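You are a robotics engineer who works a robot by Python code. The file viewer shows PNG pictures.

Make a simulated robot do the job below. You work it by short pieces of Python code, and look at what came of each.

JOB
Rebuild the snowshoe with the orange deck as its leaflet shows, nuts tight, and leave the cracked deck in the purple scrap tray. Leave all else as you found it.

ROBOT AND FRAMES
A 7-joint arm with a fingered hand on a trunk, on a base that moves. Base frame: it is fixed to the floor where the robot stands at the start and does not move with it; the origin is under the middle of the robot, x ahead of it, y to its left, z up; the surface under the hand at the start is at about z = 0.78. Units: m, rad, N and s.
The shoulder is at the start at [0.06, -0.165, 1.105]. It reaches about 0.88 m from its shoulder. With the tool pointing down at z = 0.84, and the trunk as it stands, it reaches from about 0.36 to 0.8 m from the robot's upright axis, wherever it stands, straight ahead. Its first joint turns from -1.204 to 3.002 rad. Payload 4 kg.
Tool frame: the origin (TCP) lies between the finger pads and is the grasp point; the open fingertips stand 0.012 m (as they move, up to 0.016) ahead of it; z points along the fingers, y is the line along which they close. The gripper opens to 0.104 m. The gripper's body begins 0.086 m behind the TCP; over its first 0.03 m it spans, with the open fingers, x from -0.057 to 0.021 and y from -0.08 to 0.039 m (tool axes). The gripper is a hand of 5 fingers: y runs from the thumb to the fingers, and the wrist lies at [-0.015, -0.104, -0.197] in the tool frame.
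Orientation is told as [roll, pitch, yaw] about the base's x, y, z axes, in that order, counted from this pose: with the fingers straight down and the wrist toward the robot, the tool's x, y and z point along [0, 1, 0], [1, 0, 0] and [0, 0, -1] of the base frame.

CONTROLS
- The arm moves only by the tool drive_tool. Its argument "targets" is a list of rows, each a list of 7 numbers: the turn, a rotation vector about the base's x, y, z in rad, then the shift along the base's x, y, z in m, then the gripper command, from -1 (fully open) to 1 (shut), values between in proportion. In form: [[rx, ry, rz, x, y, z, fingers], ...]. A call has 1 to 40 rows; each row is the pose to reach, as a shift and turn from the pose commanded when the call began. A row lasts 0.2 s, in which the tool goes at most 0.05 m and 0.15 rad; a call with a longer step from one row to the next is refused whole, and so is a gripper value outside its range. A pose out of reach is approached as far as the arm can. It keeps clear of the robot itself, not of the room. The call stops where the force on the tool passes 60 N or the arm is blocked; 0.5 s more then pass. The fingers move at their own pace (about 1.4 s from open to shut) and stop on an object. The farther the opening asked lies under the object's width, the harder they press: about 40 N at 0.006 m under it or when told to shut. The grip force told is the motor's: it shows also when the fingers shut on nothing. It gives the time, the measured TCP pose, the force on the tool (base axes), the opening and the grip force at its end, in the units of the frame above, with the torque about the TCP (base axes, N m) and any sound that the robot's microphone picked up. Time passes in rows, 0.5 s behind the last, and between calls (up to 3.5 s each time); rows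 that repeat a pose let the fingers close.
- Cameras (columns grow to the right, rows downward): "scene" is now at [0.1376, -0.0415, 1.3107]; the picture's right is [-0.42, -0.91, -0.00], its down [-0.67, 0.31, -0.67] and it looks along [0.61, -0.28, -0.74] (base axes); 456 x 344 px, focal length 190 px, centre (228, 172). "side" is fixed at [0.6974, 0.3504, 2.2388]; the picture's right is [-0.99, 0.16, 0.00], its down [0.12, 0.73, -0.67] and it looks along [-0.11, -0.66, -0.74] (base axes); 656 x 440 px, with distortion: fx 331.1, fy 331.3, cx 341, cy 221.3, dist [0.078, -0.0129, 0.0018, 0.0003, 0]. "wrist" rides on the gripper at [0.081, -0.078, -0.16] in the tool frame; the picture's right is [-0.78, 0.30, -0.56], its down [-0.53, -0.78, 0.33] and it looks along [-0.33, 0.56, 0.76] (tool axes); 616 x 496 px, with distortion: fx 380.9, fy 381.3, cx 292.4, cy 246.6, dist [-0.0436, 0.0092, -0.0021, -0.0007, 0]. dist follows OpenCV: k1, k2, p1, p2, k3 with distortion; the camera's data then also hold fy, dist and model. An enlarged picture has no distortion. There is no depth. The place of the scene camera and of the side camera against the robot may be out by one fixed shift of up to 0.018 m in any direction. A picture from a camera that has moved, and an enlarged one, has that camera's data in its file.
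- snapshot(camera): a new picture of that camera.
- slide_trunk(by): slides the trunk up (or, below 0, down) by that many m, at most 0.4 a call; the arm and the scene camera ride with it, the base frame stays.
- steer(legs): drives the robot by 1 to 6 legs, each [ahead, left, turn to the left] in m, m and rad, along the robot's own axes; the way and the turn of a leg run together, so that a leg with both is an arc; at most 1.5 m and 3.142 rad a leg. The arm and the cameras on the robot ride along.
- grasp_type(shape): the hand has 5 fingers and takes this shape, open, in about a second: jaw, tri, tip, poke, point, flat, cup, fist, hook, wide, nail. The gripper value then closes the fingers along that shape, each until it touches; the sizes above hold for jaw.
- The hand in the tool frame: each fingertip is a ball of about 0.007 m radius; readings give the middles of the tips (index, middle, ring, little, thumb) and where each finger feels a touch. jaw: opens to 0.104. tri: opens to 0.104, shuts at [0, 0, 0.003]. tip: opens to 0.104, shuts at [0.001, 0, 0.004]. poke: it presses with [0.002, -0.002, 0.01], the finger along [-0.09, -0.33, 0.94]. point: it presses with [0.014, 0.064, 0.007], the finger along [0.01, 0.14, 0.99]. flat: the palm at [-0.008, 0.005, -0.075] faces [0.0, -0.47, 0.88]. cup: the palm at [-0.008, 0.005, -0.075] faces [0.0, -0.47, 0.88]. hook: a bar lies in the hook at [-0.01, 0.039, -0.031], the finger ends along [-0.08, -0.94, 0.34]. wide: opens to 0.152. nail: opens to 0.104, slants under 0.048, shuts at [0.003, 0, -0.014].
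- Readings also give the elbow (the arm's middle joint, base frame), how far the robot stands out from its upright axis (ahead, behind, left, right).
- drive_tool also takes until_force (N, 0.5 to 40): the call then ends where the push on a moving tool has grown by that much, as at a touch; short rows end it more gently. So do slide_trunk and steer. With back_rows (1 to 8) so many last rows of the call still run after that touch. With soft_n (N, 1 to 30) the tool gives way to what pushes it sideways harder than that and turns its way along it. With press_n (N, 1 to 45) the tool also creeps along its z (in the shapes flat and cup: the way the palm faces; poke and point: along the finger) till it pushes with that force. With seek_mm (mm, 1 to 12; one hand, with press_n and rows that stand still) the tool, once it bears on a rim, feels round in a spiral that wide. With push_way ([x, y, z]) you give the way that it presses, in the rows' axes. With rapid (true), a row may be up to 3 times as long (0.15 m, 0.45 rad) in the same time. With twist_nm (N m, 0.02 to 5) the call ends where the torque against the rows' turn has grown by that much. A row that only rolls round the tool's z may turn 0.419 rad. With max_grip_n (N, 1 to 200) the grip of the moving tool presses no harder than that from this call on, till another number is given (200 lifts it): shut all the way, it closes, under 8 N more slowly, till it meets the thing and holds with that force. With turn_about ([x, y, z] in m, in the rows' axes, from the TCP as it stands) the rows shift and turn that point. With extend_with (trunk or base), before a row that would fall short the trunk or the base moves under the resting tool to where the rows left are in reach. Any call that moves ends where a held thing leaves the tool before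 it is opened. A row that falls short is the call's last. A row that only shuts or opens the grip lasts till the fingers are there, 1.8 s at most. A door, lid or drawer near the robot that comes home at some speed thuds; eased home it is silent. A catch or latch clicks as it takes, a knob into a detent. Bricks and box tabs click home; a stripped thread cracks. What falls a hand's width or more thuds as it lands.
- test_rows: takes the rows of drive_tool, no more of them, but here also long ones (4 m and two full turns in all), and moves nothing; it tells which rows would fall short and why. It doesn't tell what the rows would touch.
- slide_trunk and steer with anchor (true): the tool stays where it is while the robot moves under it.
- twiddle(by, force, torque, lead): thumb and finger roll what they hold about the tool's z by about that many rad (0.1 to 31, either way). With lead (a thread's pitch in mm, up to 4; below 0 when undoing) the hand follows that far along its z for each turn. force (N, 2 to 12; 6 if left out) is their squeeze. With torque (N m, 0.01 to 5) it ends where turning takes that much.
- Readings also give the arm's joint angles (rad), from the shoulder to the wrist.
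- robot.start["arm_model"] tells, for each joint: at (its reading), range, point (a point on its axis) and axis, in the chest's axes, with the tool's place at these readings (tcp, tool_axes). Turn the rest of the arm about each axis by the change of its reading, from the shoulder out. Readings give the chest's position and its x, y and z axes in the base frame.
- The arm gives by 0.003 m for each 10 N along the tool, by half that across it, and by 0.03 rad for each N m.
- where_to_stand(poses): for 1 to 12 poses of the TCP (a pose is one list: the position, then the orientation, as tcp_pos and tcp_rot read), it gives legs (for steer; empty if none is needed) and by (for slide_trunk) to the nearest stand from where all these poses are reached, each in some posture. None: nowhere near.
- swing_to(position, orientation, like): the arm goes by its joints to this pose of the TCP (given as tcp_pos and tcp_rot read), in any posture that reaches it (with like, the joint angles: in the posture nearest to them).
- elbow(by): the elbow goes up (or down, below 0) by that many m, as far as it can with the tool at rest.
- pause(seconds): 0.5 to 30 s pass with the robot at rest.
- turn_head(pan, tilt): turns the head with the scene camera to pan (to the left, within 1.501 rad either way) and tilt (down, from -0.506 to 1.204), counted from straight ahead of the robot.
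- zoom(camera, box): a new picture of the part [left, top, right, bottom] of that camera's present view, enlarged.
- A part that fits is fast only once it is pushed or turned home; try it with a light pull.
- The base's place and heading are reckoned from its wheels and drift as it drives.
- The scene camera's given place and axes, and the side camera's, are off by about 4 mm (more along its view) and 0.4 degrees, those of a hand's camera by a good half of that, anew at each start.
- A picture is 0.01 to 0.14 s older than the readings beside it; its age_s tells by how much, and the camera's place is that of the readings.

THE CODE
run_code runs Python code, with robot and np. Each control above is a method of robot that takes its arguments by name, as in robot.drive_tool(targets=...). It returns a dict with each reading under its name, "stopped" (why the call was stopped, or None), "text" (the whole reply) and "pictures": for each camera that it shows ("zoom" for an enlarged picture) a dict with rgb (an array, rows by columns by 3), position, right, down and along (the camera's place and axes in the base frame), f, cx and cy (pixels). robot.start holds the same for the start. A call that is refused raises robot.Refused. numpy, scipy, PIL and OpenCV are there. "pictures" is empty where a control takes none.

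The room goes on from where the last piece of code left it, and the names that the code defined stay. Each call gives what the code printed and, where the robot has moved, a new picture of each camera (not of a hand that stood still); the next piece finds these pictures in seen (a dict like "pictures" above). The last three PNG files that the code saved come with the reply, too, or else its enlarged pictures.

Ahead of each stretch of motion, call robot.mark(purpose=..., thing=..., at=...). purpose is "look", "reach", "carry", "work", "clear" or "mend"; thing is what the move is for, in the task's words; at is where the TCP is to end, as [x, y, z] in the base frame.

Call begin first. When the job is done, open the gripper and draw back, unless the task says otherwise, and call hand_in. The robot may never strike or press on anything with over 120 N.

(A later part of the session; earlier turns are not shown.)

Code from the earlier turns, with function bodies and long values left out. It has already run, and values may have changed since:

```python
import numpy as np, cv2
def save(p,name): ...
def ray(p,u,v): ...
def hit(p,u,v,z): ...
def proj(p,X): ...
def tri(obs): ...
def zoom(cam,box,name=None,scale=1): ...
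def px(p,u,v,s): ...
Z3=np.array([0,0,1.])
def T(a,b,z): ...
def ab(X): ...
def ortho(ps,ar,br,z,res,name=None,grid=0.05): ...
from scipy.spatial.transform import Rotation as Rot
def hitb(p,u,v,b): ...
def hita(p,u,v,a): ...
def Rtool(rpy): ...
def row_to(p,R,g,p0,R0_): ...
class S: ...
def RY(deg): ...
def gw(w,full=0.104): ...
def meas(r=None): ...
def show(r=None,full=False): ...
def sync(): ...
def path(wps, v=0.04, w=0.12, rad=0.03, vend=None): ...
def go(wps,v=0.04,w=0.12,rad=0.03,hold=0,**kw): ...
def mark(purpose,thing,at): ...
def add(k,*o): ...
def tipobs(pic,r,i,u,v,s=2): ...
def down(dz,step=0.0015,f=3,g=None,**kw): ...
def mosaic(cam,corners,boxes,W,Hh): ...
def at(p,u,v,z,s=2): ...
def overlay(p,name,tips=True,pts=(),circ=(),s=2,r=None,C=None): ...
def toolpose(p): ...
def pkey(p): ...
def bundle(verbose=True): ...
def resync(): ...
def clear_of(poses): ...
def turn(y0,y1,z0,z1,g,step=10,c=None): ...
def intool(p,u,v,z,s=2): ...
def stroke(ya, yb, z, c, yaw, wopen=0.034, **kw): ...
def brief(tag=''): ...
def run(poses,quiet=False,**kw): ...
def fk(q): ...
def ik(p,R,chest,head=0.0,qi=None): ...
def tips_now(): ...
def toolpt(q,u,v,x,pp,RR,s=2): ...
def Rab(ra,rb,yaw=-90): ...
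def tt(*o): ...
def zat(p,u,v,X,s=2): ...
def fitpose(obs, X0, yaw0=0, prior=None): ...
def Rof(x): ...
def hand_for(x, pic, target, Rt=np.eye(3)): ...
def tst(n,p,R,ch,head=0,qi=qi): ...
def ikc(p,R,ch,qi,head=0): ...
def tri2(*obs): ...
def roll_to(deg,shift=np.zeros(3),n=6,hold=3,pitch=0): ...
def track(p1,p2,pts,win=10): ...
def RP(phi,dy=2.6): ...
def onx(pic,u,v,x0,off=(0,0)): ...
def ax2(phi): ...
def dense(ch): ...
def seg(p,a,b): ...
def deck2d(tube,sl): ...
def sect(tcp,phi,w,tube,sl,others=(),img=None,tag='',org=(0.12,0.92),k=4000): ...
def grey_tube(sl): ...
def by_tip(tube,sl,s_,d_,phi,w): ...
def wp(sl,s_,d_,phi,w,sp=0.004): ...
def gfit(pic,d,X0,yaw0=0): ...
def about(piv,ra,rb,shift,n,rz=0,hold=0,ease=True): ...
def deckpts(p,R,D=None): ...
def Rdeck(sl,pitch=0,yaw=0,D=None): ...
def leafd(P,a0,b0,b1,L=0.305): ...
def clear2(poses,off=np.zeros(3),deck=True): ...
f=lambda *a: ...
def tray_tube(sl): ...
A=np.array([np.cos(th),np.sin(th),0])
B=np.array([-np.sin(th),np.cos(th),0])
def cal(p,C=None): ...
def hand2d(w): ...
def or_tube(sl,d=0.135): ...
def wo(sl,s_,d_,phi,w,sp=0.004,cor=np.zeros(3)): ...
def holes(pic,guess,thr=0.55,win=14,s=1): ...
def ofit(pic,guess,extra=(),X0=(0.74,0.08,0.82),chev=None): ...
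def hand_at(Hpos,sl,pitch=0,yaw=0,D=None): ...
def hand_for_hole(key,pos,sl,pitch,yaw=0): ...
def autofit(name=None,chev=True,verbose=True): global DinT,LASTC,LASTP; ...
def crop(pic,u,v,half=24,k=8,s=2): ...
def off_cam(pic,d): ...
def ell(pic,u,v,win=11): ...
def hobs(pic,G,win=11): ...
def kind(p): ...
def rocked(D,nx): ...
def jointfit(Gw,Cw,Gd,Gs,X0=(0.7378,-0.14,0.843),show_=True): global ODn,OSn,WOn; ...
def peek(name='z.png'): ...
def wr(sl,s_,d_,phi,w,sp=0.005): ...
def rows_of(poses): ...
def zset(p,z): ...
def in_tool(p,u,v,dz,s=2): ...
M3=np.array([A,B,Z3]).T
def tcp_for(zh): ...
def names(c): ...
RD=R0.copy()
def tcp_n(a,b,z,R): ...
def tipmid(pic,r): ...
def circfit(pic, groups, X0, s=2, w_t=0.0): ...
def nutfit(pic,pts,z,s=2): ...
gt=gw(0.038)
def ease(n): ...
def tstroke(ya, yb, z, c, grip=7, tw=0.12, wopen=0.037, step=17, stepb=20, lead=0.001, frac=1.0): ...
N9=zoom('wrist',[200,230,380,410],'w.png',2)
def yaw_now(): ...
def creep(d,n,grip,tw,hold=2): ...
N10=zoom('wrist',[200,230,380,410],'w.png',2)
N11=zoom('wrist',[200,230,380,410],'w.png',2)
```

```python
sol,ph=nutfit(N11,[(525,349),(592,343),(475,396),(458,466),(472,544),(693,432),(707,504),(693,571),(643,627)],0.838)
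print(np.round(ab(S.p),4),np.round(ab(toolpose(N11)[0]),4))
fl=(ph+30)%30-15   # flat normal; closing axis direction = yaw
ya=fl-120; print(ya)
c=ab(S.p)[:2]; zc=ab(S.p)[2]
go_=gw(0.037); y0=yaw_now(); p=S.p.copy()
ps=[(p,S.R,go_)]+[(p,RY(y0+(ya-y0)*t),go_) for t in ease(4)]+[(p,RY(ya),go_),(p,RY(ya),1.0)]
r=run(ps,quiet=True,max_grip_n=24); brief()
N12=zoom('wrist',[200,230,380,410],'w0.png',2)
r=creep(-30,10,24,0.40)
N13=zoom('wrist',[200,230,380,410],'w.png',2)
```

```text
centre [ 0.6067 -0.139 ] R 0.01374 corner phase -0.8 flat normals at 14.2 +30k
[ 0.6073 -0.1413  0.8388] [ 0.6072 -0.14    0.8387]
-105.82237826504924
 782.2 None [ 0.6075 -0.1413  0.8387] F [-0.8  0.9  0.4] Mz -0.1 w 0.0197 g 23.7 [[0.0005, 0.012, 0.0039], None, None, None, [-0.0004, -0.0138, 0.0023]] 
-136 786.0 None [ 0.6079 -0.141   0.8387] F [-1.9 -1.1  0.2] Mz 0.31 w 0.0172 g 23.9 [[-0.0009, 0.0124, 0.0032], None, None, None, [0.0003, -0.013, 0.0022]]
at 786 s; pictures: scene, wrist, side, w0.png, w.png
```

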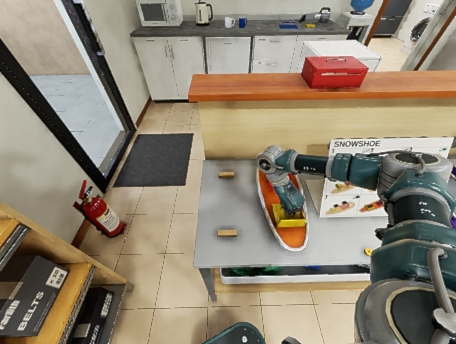

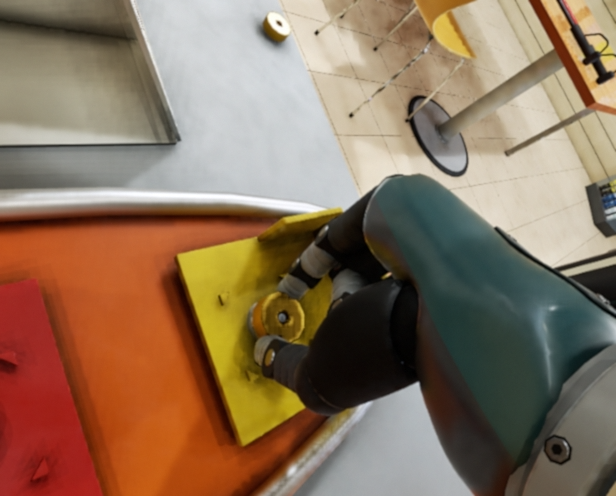

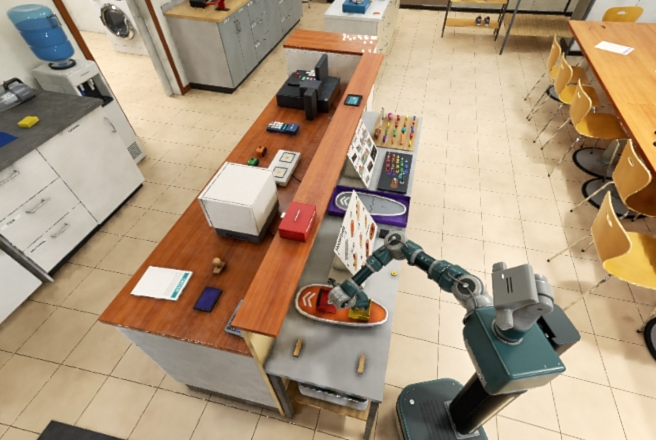

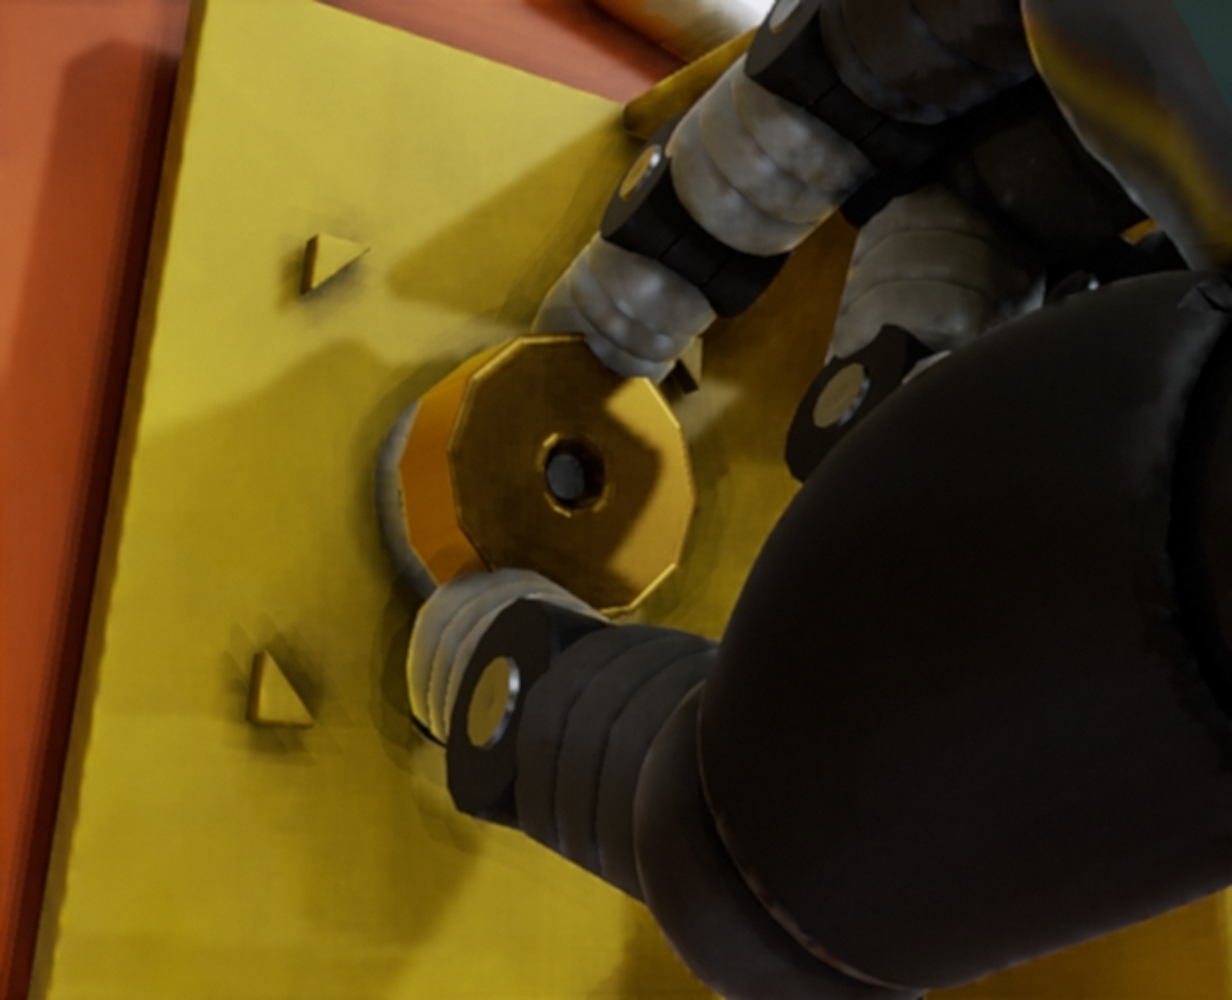

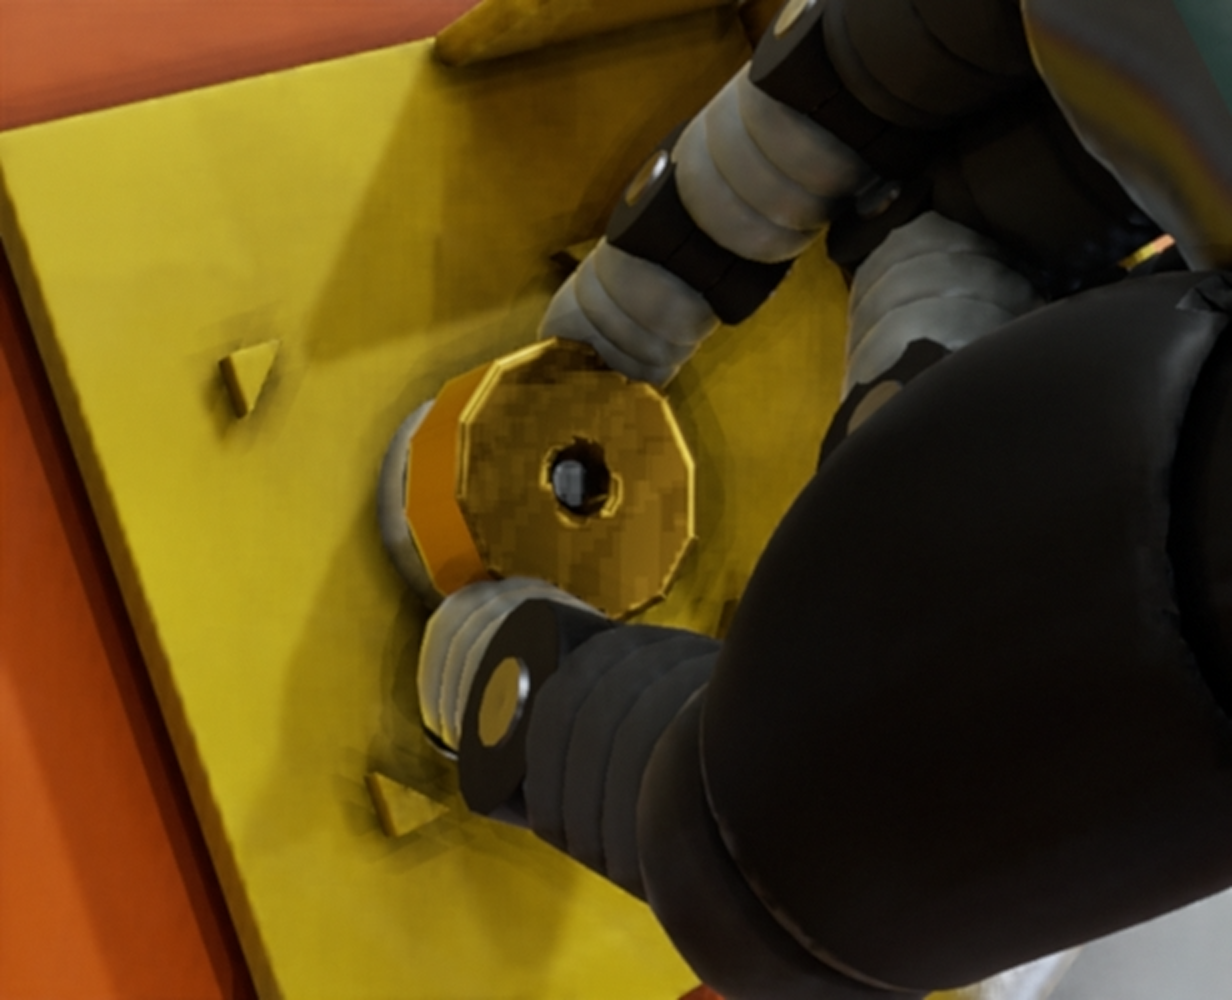

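```python
nutfit(N9,[(528,335),(590,337),(472,377),(452,447),(462,521),(687,430),(697,502),(682,566),(636,611)],0.838)
nutfit(N10,[(526,337),(590,339),(470,378),(449,448),(460,522),(685,435),(694,505),(678,572)],0.838)
nutfit(N12,[(518,337),(583,335),(468,378),(447,450),(458,526),(682,430),(695,500),(679,565),(636,608)],0.838)
nutfit(N13,[(556,338),(497,360),(460,418),(456,496),(478,560),(665,398),(693,462),(695,536),(665,596)],0.838)
print(S.r['text'])
```

```text
centre [ 0.6053 -0.1412] R 0.01358 corner phase -5.9 flat normals at 9.1 +30k
centre [ 0.6068 -0.1411] R 0.01347 corner phase 9.0 flat normals at -6.0 +30k
centre [ 0.607  -0.1415] R 0.0135 corner phase 2.5 flat normals at -12.5 +30k
centre [ 0.6068 -0.1404] R 0.0135 corner phase -11.5 flat normals at 3.5 +30k
time_s: 786.0
tcp_pos: [0.5027, -0.3698, 0.8387]
tcp_rot: [-0.005, -0.005, -2.768]
ft_force: [-2.2, -0.2, 0.2]
mean force: [-1.91, -0.91, 0.16]
moment: [-0.01, 0.02, 0.31]
width: 0.0172
grip_force: 23.9
shape: tip
fingertips: [[0.0003, 0.0158, 0.0045], [-0.0083, -0.0019, -0.0589], [-0.025, -0.005, -0.064], [-0.0366, -0.006, -0.0695], [-0.0014, -0.0179, 0.0022]]
touch: [[-0.0009, 0.0124, 0.0032], -, -, -, [0.0003, -0.013, 0.0022]]
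joint angles: [1.04, 1.108, -1.485, 1.573, -1.733, 1.827, 0.129]
elbow: [0.326, -0.4414, 1.163]
joints allow a turn about the tool's z of: [2.967, -2.793]
trunk travel left (down, up): [-0.743, 0.167]
robot x, y, heading: [0.118, 0.0149, 0.006]
stands out: [0.54, 0.24, 0.24, 0.531]
chest position: [0.1201, 0.0122, 1.2473]
chest axes: [[1.0, 0.0051, -0.0017], [-0.0051, 1.0, 0.0038], [0.0017, -0.0038, 1.0]]
head pan, tilt: [-0.429, 0.831]
at 786 s; pictures: none, as the robot has not moved
```

```python
r=run([(S.p.copy(),S.R,1.0)]*2,quiet=True,max_grip_n=32); brief()
r=creep(-12,5,32,0.12)
N14=zoom('wrist',[200,230,380,410],'w.png',2)
```

```text
786.5 None [ 0.608  -0.141   0.8386] F [-2.3 -1.1 -0.1] Mz 0.36 w 0.0176 g 32.0 [[0.0004, 0.0119, 0.0039], None, None, None, [0.0006, -0.0131, 0.0009]] 
-148 788.4 None [ 0.6078 -0.1407  0.8386] F [-1.6 -1.9  0.6] Mz 0.44 w 0.0165 g 32.3 [[0.0006, 0.0129, 0.0035], None, None, None, [0.0004, -0.0135, 0.0019]]
at 788 s; pictures: scene, wrist, side, w.png
```

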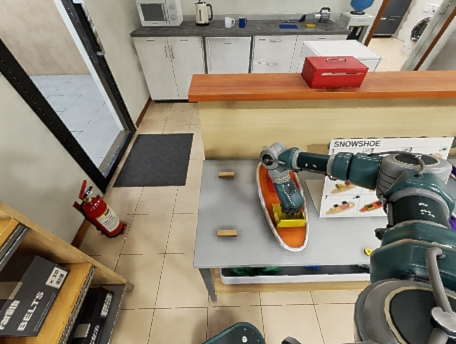

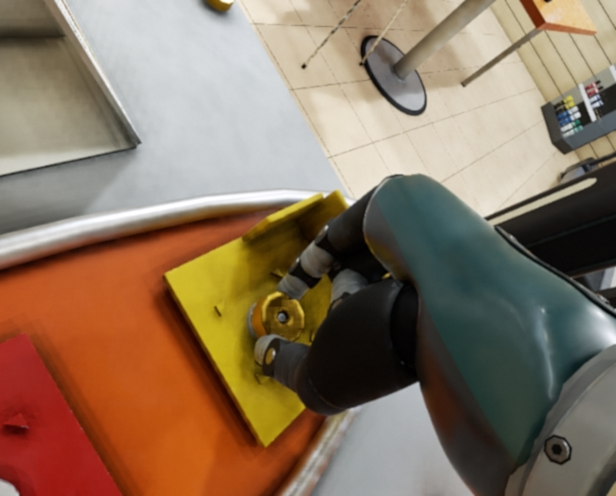

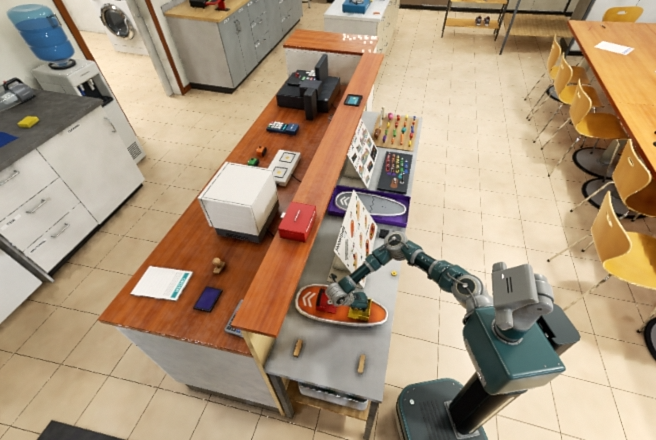

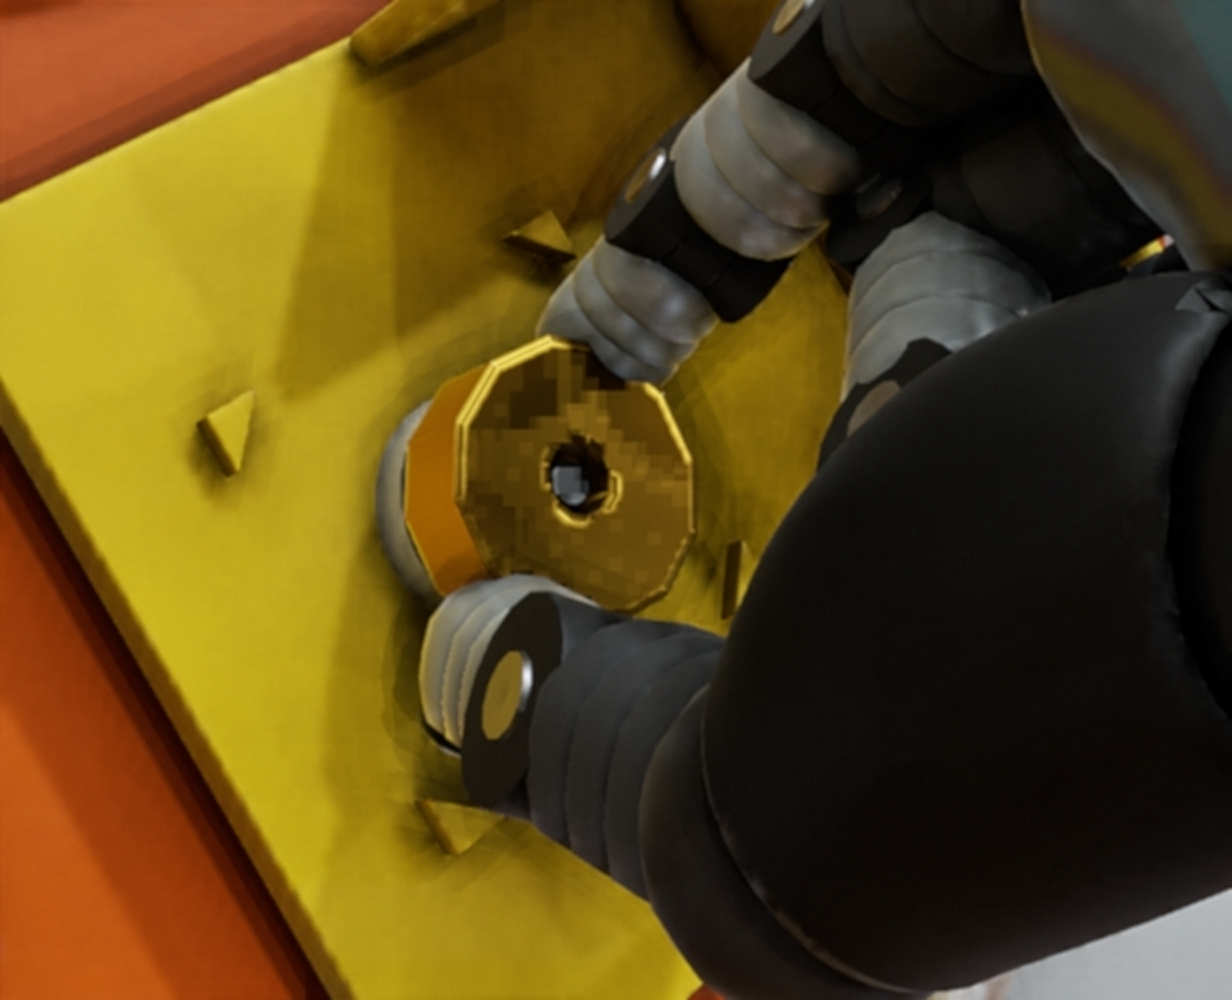

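```python
print(S.r.get('heard'))
p=S.p.copy(); mark('clear','brass nut',zset(p,0.88))
r=run([(p,S.R,gt),(zset(p,0.846),S.R,gt),(zset(p,0.86),S.R,gt),(zset(p,0.872),S.R,gt)],quiet=True); brief()
N15=zoom('wrist',[160,230,380,430],'w0.png',2)
Rn=RY(-71.4); Q=T(0.4665,-0.3955,0.7975)
mark('reach','brass nut',zset(Q,0.793))
r=go([(T(0.57,-0.19,0.888),RY(-110),gt),(T(0.475,-0.375,0.865),Rn,gt),(zset(Q,0.815),Rn,gt,0.025),(Q,Rn,gt,0.008)],quiet=True,hold=1); brief()
N2=zoom('wrist',[200,230,380,410],'w.png',2); print(np.round(tipmid(N2,r),4), r['fingertips'])
```

```text
None
 790.5 None [ 0.6065 -0.1429  0.8715] F [-0.5  0.2 -0.5] Mz 0.0 w 0.0398 g 0.0 None 
 795.0 None [ 0.4677 -0.3943  0.7981] F [ 1.   0.5 -0.3] Mz 0.0 w 0.0398 g 0.1 None 
[[ 0.4752 -0.4204  0.7942]
 [ 0.4577 -0.3702  0.7951]
 [ 0.4665 -0.3953  0.7947]] [[0.0004, 0.0269, 0.0041], [-0.009, -0.0031, -0.048], [-0.0247, -0.0067, -0.0563], [-0.0354, -0.0087, -0.0616], [0.0, -0.0263, 0.003]]
at 795 s; pictures: scene, wrist, side, w0.png, w.png
```

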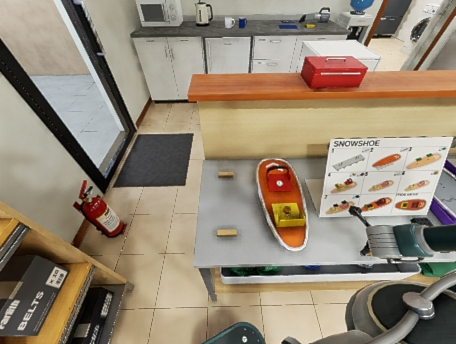

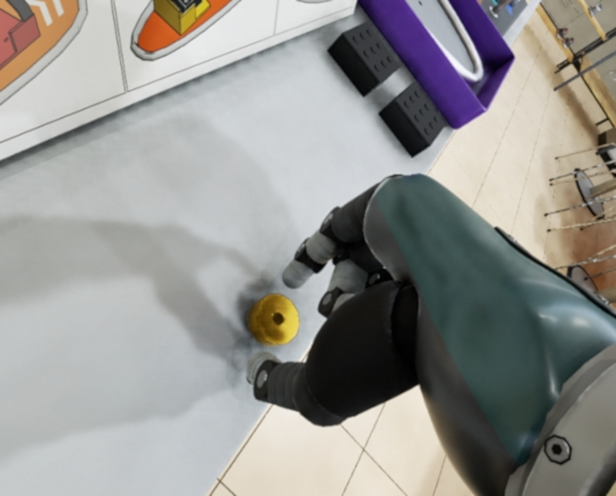

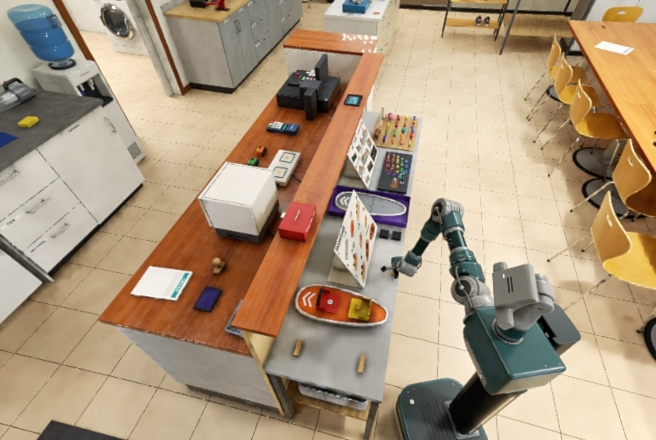

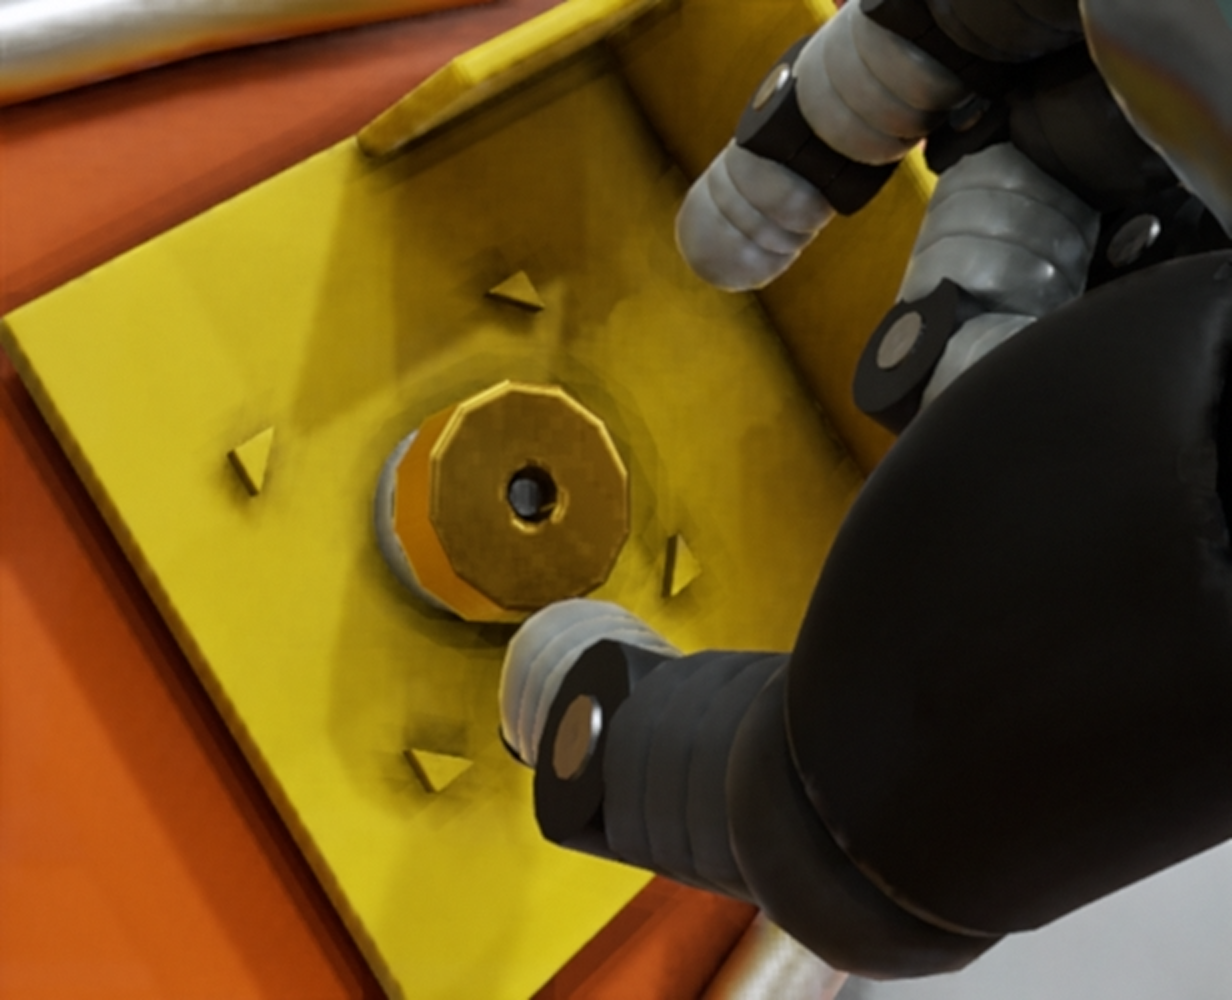

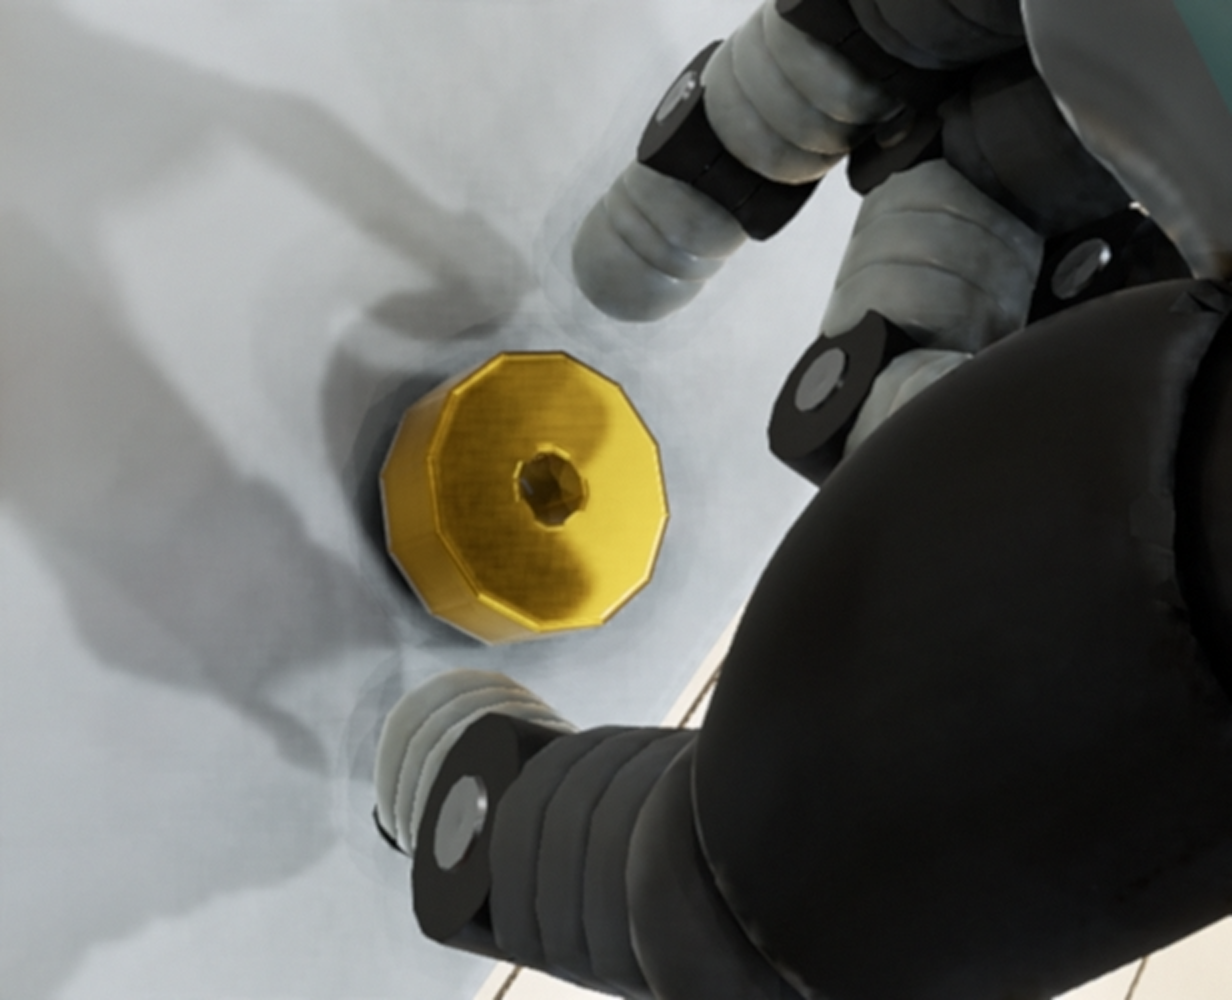

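```python
top=[(501,351),(563,351),(621,386),(659,445),(669,515),(650,579),(603,627),(537,633),(478,597),(438,533),(428,459),(449,391)]
sol,ph=nutfit(N2,top,0.791); m=tipmid(N2,r)[2]; d=sol[:2]-m[:2]; print(np.round(d,4),np.round(ab(S.p-toolpose(N2)[0]),4))
assert np.linalg.norm(d)<0.004
P=zset(S.p+A*d[0]+B*d[1],0.7928)
r=run([(zset(P,0.795),Rn,gt),(P,Rn,gt)],quiet=True); brief()
r=run([(P,Rn,1.0)],quiet=True,max_grip_n=6); brief()
mark('carry','brass nut',T(0.738,-0.141,0.844))
r=run([(P+Z3*d_,Rn,1.0) for d_ in (0.002,0.006,0.012)],quiet=True); brief()
N3=zoom('wrist',[200,230,380,410],'w.png',2); print(r['fingertips'])
```

```text
centre [ 0.4658 -0.3967] R 0.01363 corner phase 4.8 flat normals at -10.2 +30k
[-0.0007 -0.0014] [ 0.0003 -0.0004 -0.0007]
 795.9 None [ 0.4662 -0.3945  0.7934] F [-0.7 -0.6  0.7] Mz 0.0 w 0.0398 g 0.1 None 
 797.4 None [ 0.4664 -0.3945  0.7934] F [0.1 0.3 0.2] Mz 0.02 w 0.0246 g 6.0 [[0.0016, 0.0124, 0.0039], None, None, None, [-0.0001, -0.0143, 0.0034]] 
 798.5 None [ 0.468  -0.3957  0.805 ] F [ 1.   0.1 -0.6] Mz -0.03 w 0.0248 g 6.3 [[0.0025, 0.0138, 0.0032], None, None, None, [0.0, -0.014, 0.002]] 
[[0.0012, 0.0177, 0.0037], [-0.0077, -0.0018, -0.0593], [-0.0244, -0.0055, -0.0652], [-0.0374, -0.0058, -0.0696], [0.0, -0.02, 0.0029]]
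at 798 s; pictures: scene, wrist, side, w.png
```

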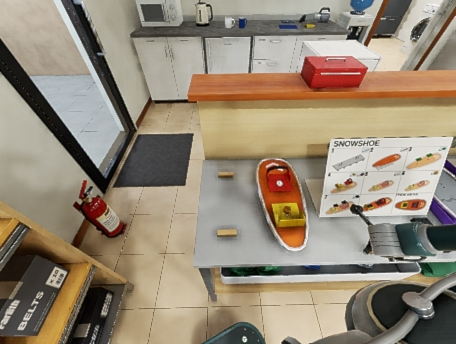

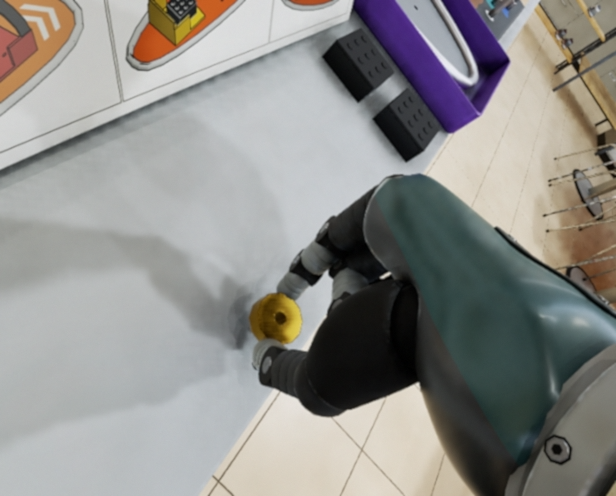

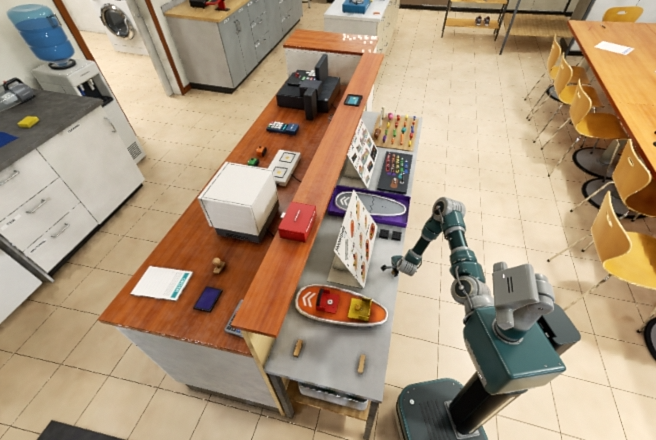

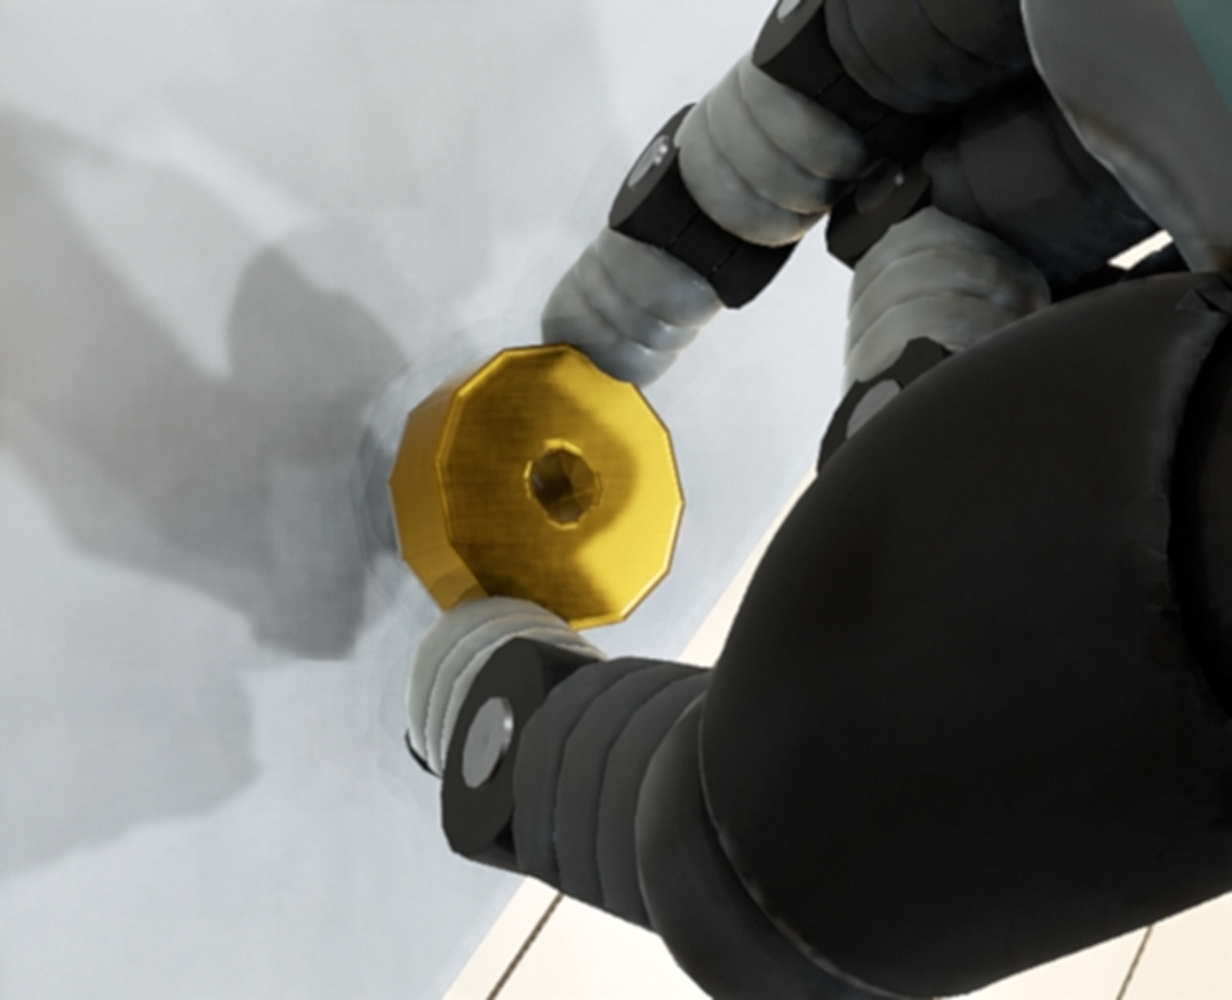

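```python
Rs=RY(-67); Q=T(0.7378,-0.1412,0.879)
r=go([(T(0.475,-0.38,0.862),Rn,1.0,0.022),(T(0.58,-0.19,0.89),RY(-69),1.0,0.03),(T(0.70,-0.145,0.885),Rs,1.0,0.03),(Q,Rs,1.0,0.015)],quiet=True,hold=1); brief()
N4=zoom('wrist',[200,230,380,410],'w.png',2)
```

```text
803.0 None [ 0.7377 -0.1405  0.8797] F [-0.  -0.4 -0.9] Mz -0.03 w 0.02 g 2.8 [[0.0018, 0.0129, 0.0042], None, None, None, [0.0011, -0.0139, 0.0028]]
at 803 s; pictures: scene, wrist, side, w.png
```

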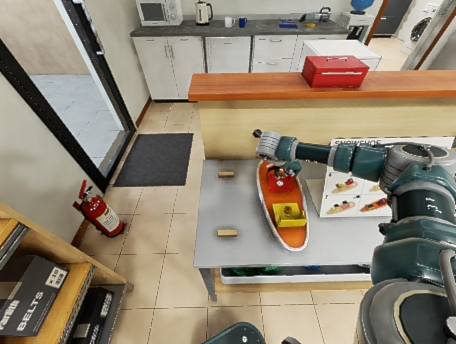

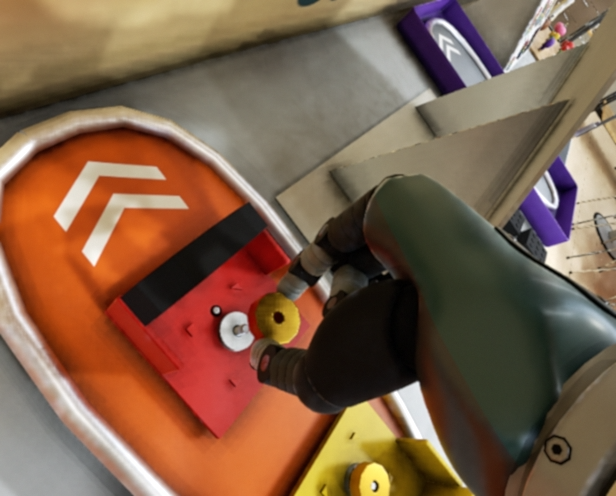

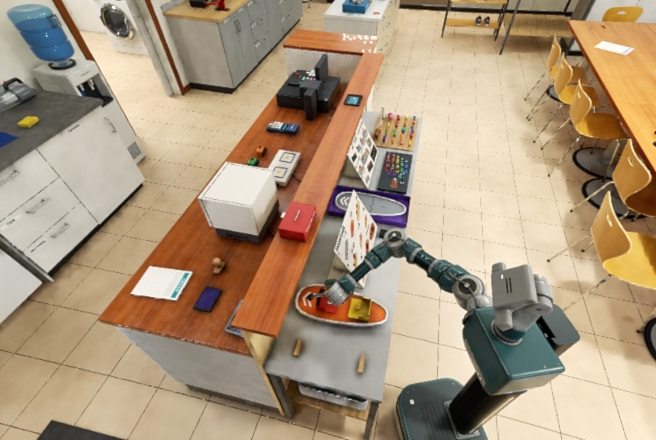

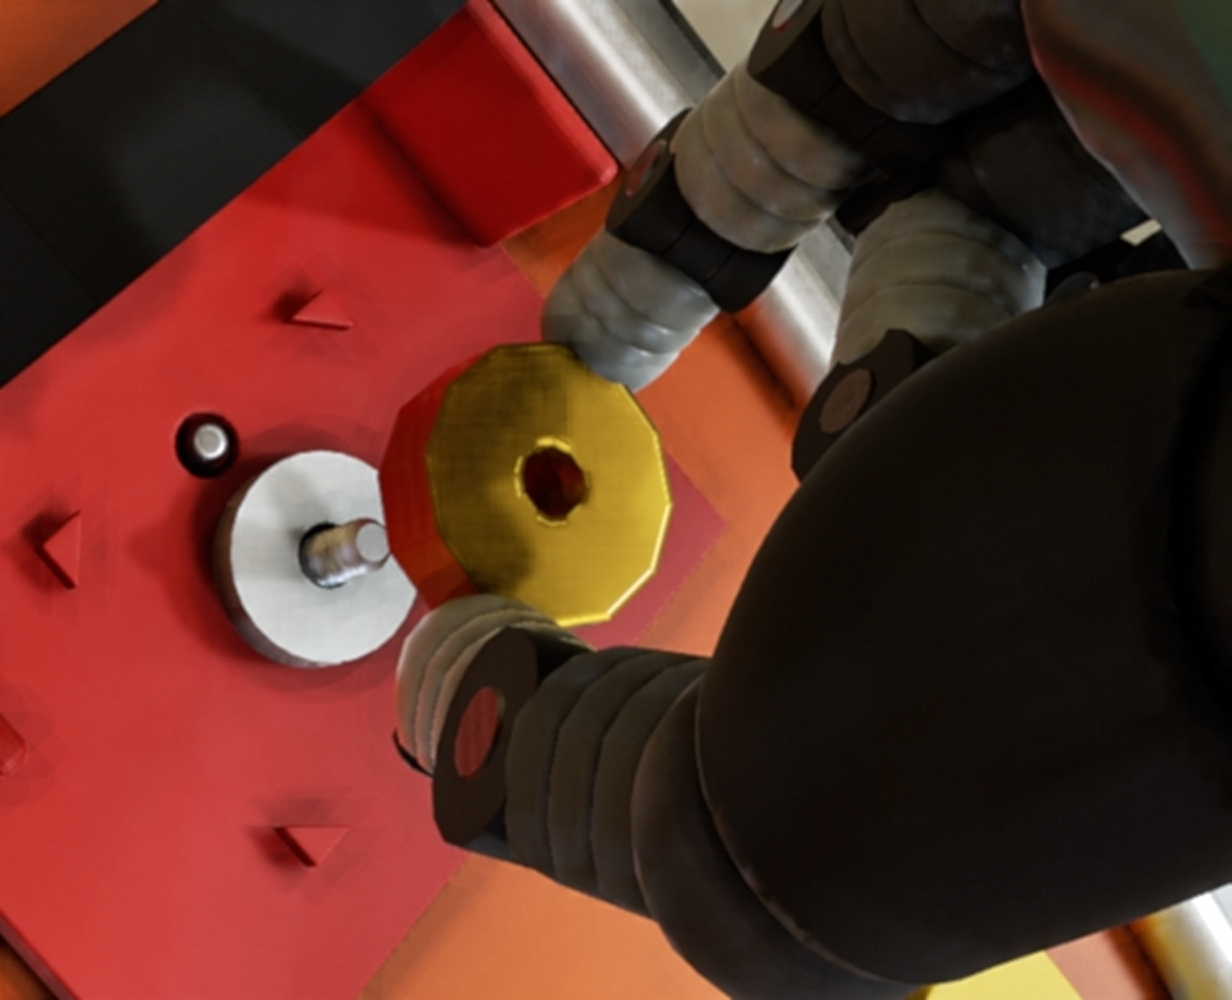

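```python
top4=[(497,346),(560,344),(625,384),(659,434),(672,503),(656,572),(610,621),(438,535),(425,458),(446,388)]
bot4=[(378,479),(390,553),(401,408)]
x=circfit(N4,[(0.01353,0,top4),(0.01353,-0.0095,bot4)],[0.738,-0.141,0.877])
pp,Rp=toolpose(N4); print(np.round(Rp.T@(M3@x[:3]-pp),4),np.round(ab(S.p-pp),4))
st_=at(N4,373,542,0.8385); print('stud',np.round(st_,4),'pin',f(N4,210,440,0.8227))
d=st_[:2]-x[:2]; print(d); assert np.linalg.norm(d)<0.003 and np.abs(np.degrees(x[3:])).max()<6
Q=S.p+A*d[0]+B*d[1]
r=run([(zset(Q,z),Rs,1.0) for z in (0.874,0.865,0.857,0.853)],quiet=True); brief()
r=run([(zset(Q,z),Rs,1.0) for z in np.arange(0.852,0.8428,-0.001)],quiet=True,until_force=3); brief(); print(ab(S.p))
N5=zoom('wrist',[200,230,380,410],'w.png',2)
```

```text
centre [ 0.7367 -0.1396  0.8758] tilt [0.6 1.4] rms 0.098 rel TCP [ 0.0009 -0.     -0.0039]
[0.0009 0.0004 0.0039] [ 0.002  -0.0017 -0.0007]
stud [ 0.7368 -0.1406  0.8385] pin [ 0.7548 -0.1408  0.8227]
[ 4.54633168e-05 -9.97195824e-04]
 804.3 None [ 0.7381 -0.1428  0.8524] F [ 0.2  0.6 -0.7] Mz 0.02 w 0.02 g 2.6 [[0.002, 0.0126, 0.0039], None, None, None, [0.0017, -0.0135, 0.0038]] 
 806.8 stopped in row 10: the force on the tool changed by as much as was asked; the commanded pose now lies on the row's line, as far along as the tool got [ 0.738  -0.142   0.8451] F [ 1.4 -1.   0.5] Mz -0.04 w 0.02 g 4.8 [[0.0004, 0.0124, 0.0045], None, None, None, [-0.0005, -0.0132, 0.003]] 
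[ 0.73784546 -0.1421972   0.8451    ]
at 807 s; pictures: scene, wrist, side, w.png
```

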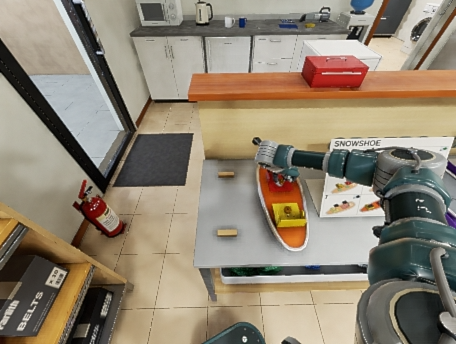

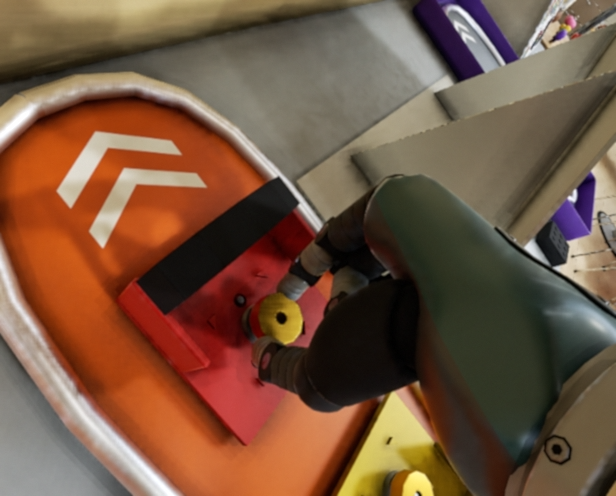

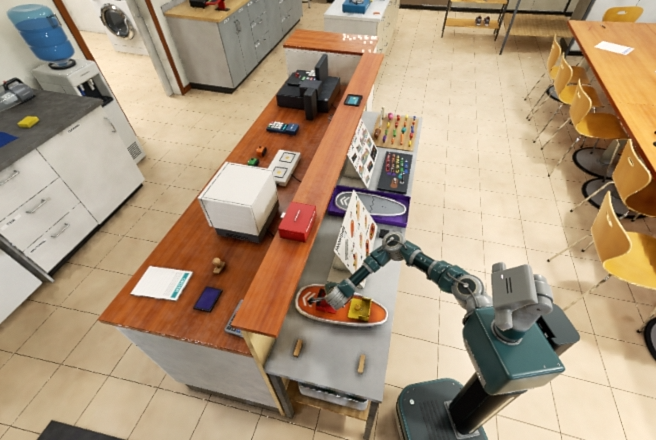

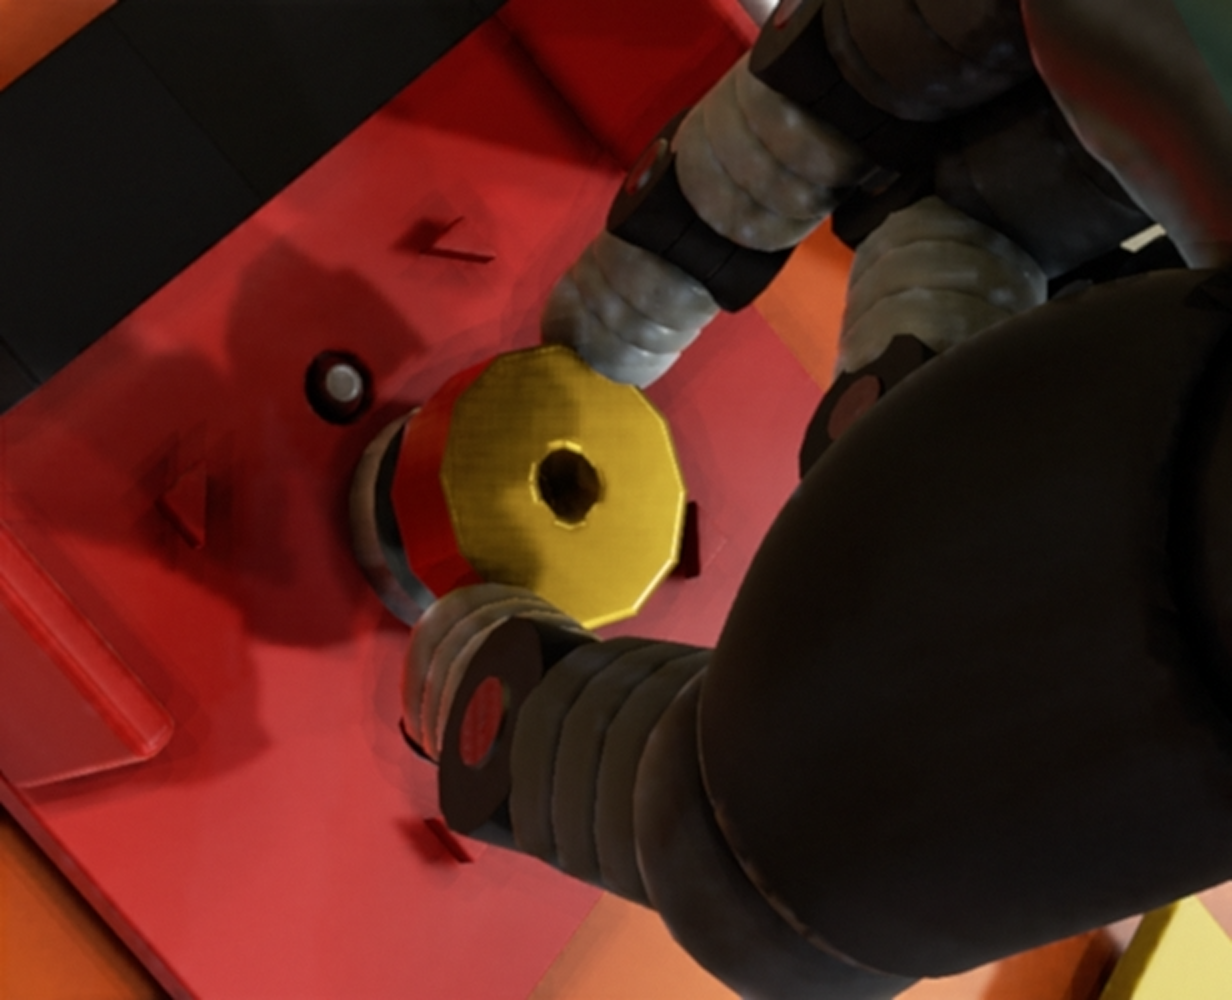

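```python
NCr=(0.738,-0.1422)
mark('work','brass nut',T(NCr[0],NCr[1],0.839))
ps=[(T(NCr[0],NCr[1],0.8444),Rs,1.0)]+turn(-67,-131,0.8441,0.8437,1.0,step=10,c=NCr)
r=run(ps,quiet=True,twist_nm=0.15); brief()
N6=zoom('wrist',[200,230,380,410],'w0.png',2)
tot=64; z=0.843
if not r['stopped']:
  for i in range(5):
    r=tstroke(-67,-131,z,NCr,grip=8,wopen=0.034,step=16); z-=0.00018
    if r['stopped']: break
    tot+=64
print(tot)
N7=zoom('wrist',[200,230,380,410],'w.png',2)
```

```text
808.9 None [ 0.7387 -0.1409  0.8439] F [-0.8 -2.1 -0.3] Mz 0.02 w 0.0216 g 5.9 [[0.0006, 0.0114, 0.0042], None, None, None, [-0.0016, -0.0131, 0.0028]] 
-131 814.0 None [ 0.7376 -0.1427  0.8432] F [ 0.8 -2.4  0. ] Mz 0.04 w 0.0221 g 7.5 [[0.0008, 0.0136, 0.0044], None, None, None, [-0.0006, -0.0136, 0.0032]] 
-131 819.0 None [ 0.7388 -0.14    0.8429] F [-0.5 -1.4  1.1] Mz 0.01 w 0.0203 g 7.7 [[-0.0008, 0.0131, 0.0042], None, None, None, [0.0004, -0.0117, 0.0027]] 
-131 824.1 None [ 0.7388 -0.1422  0.8424] F [-1.  -1.9  0.1] Mz 0.01 w 0.02 g 7.6 [[0.0012, 0.0135, 0.0038], None, None, None, [-0.0013, -0.0133, 0.0035]] 
-131 829.4 None [ 0.7382 -0.1427  0.8414] F [-0.9 -0.6  0.6] Mz 0.04 w 0.0221 g 7.6 [[-0.0014, 0.0134, 0.003], None, None, None, [0.0007, -0.014, 0.0023]] 
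-131 834.8 None [ 0.7378 -0.1421  0.8416] F [-1.4 -0.3 -0.4] Mz 0.03 w 0.0209 g 7.9 [[-0.0003, 0.0114, 0.0039], None, None, None, [0.0005, -0.013, 0.0028]] 
384
at 835 s; pictures: scene, wrist, side, w0.png, w.png
```

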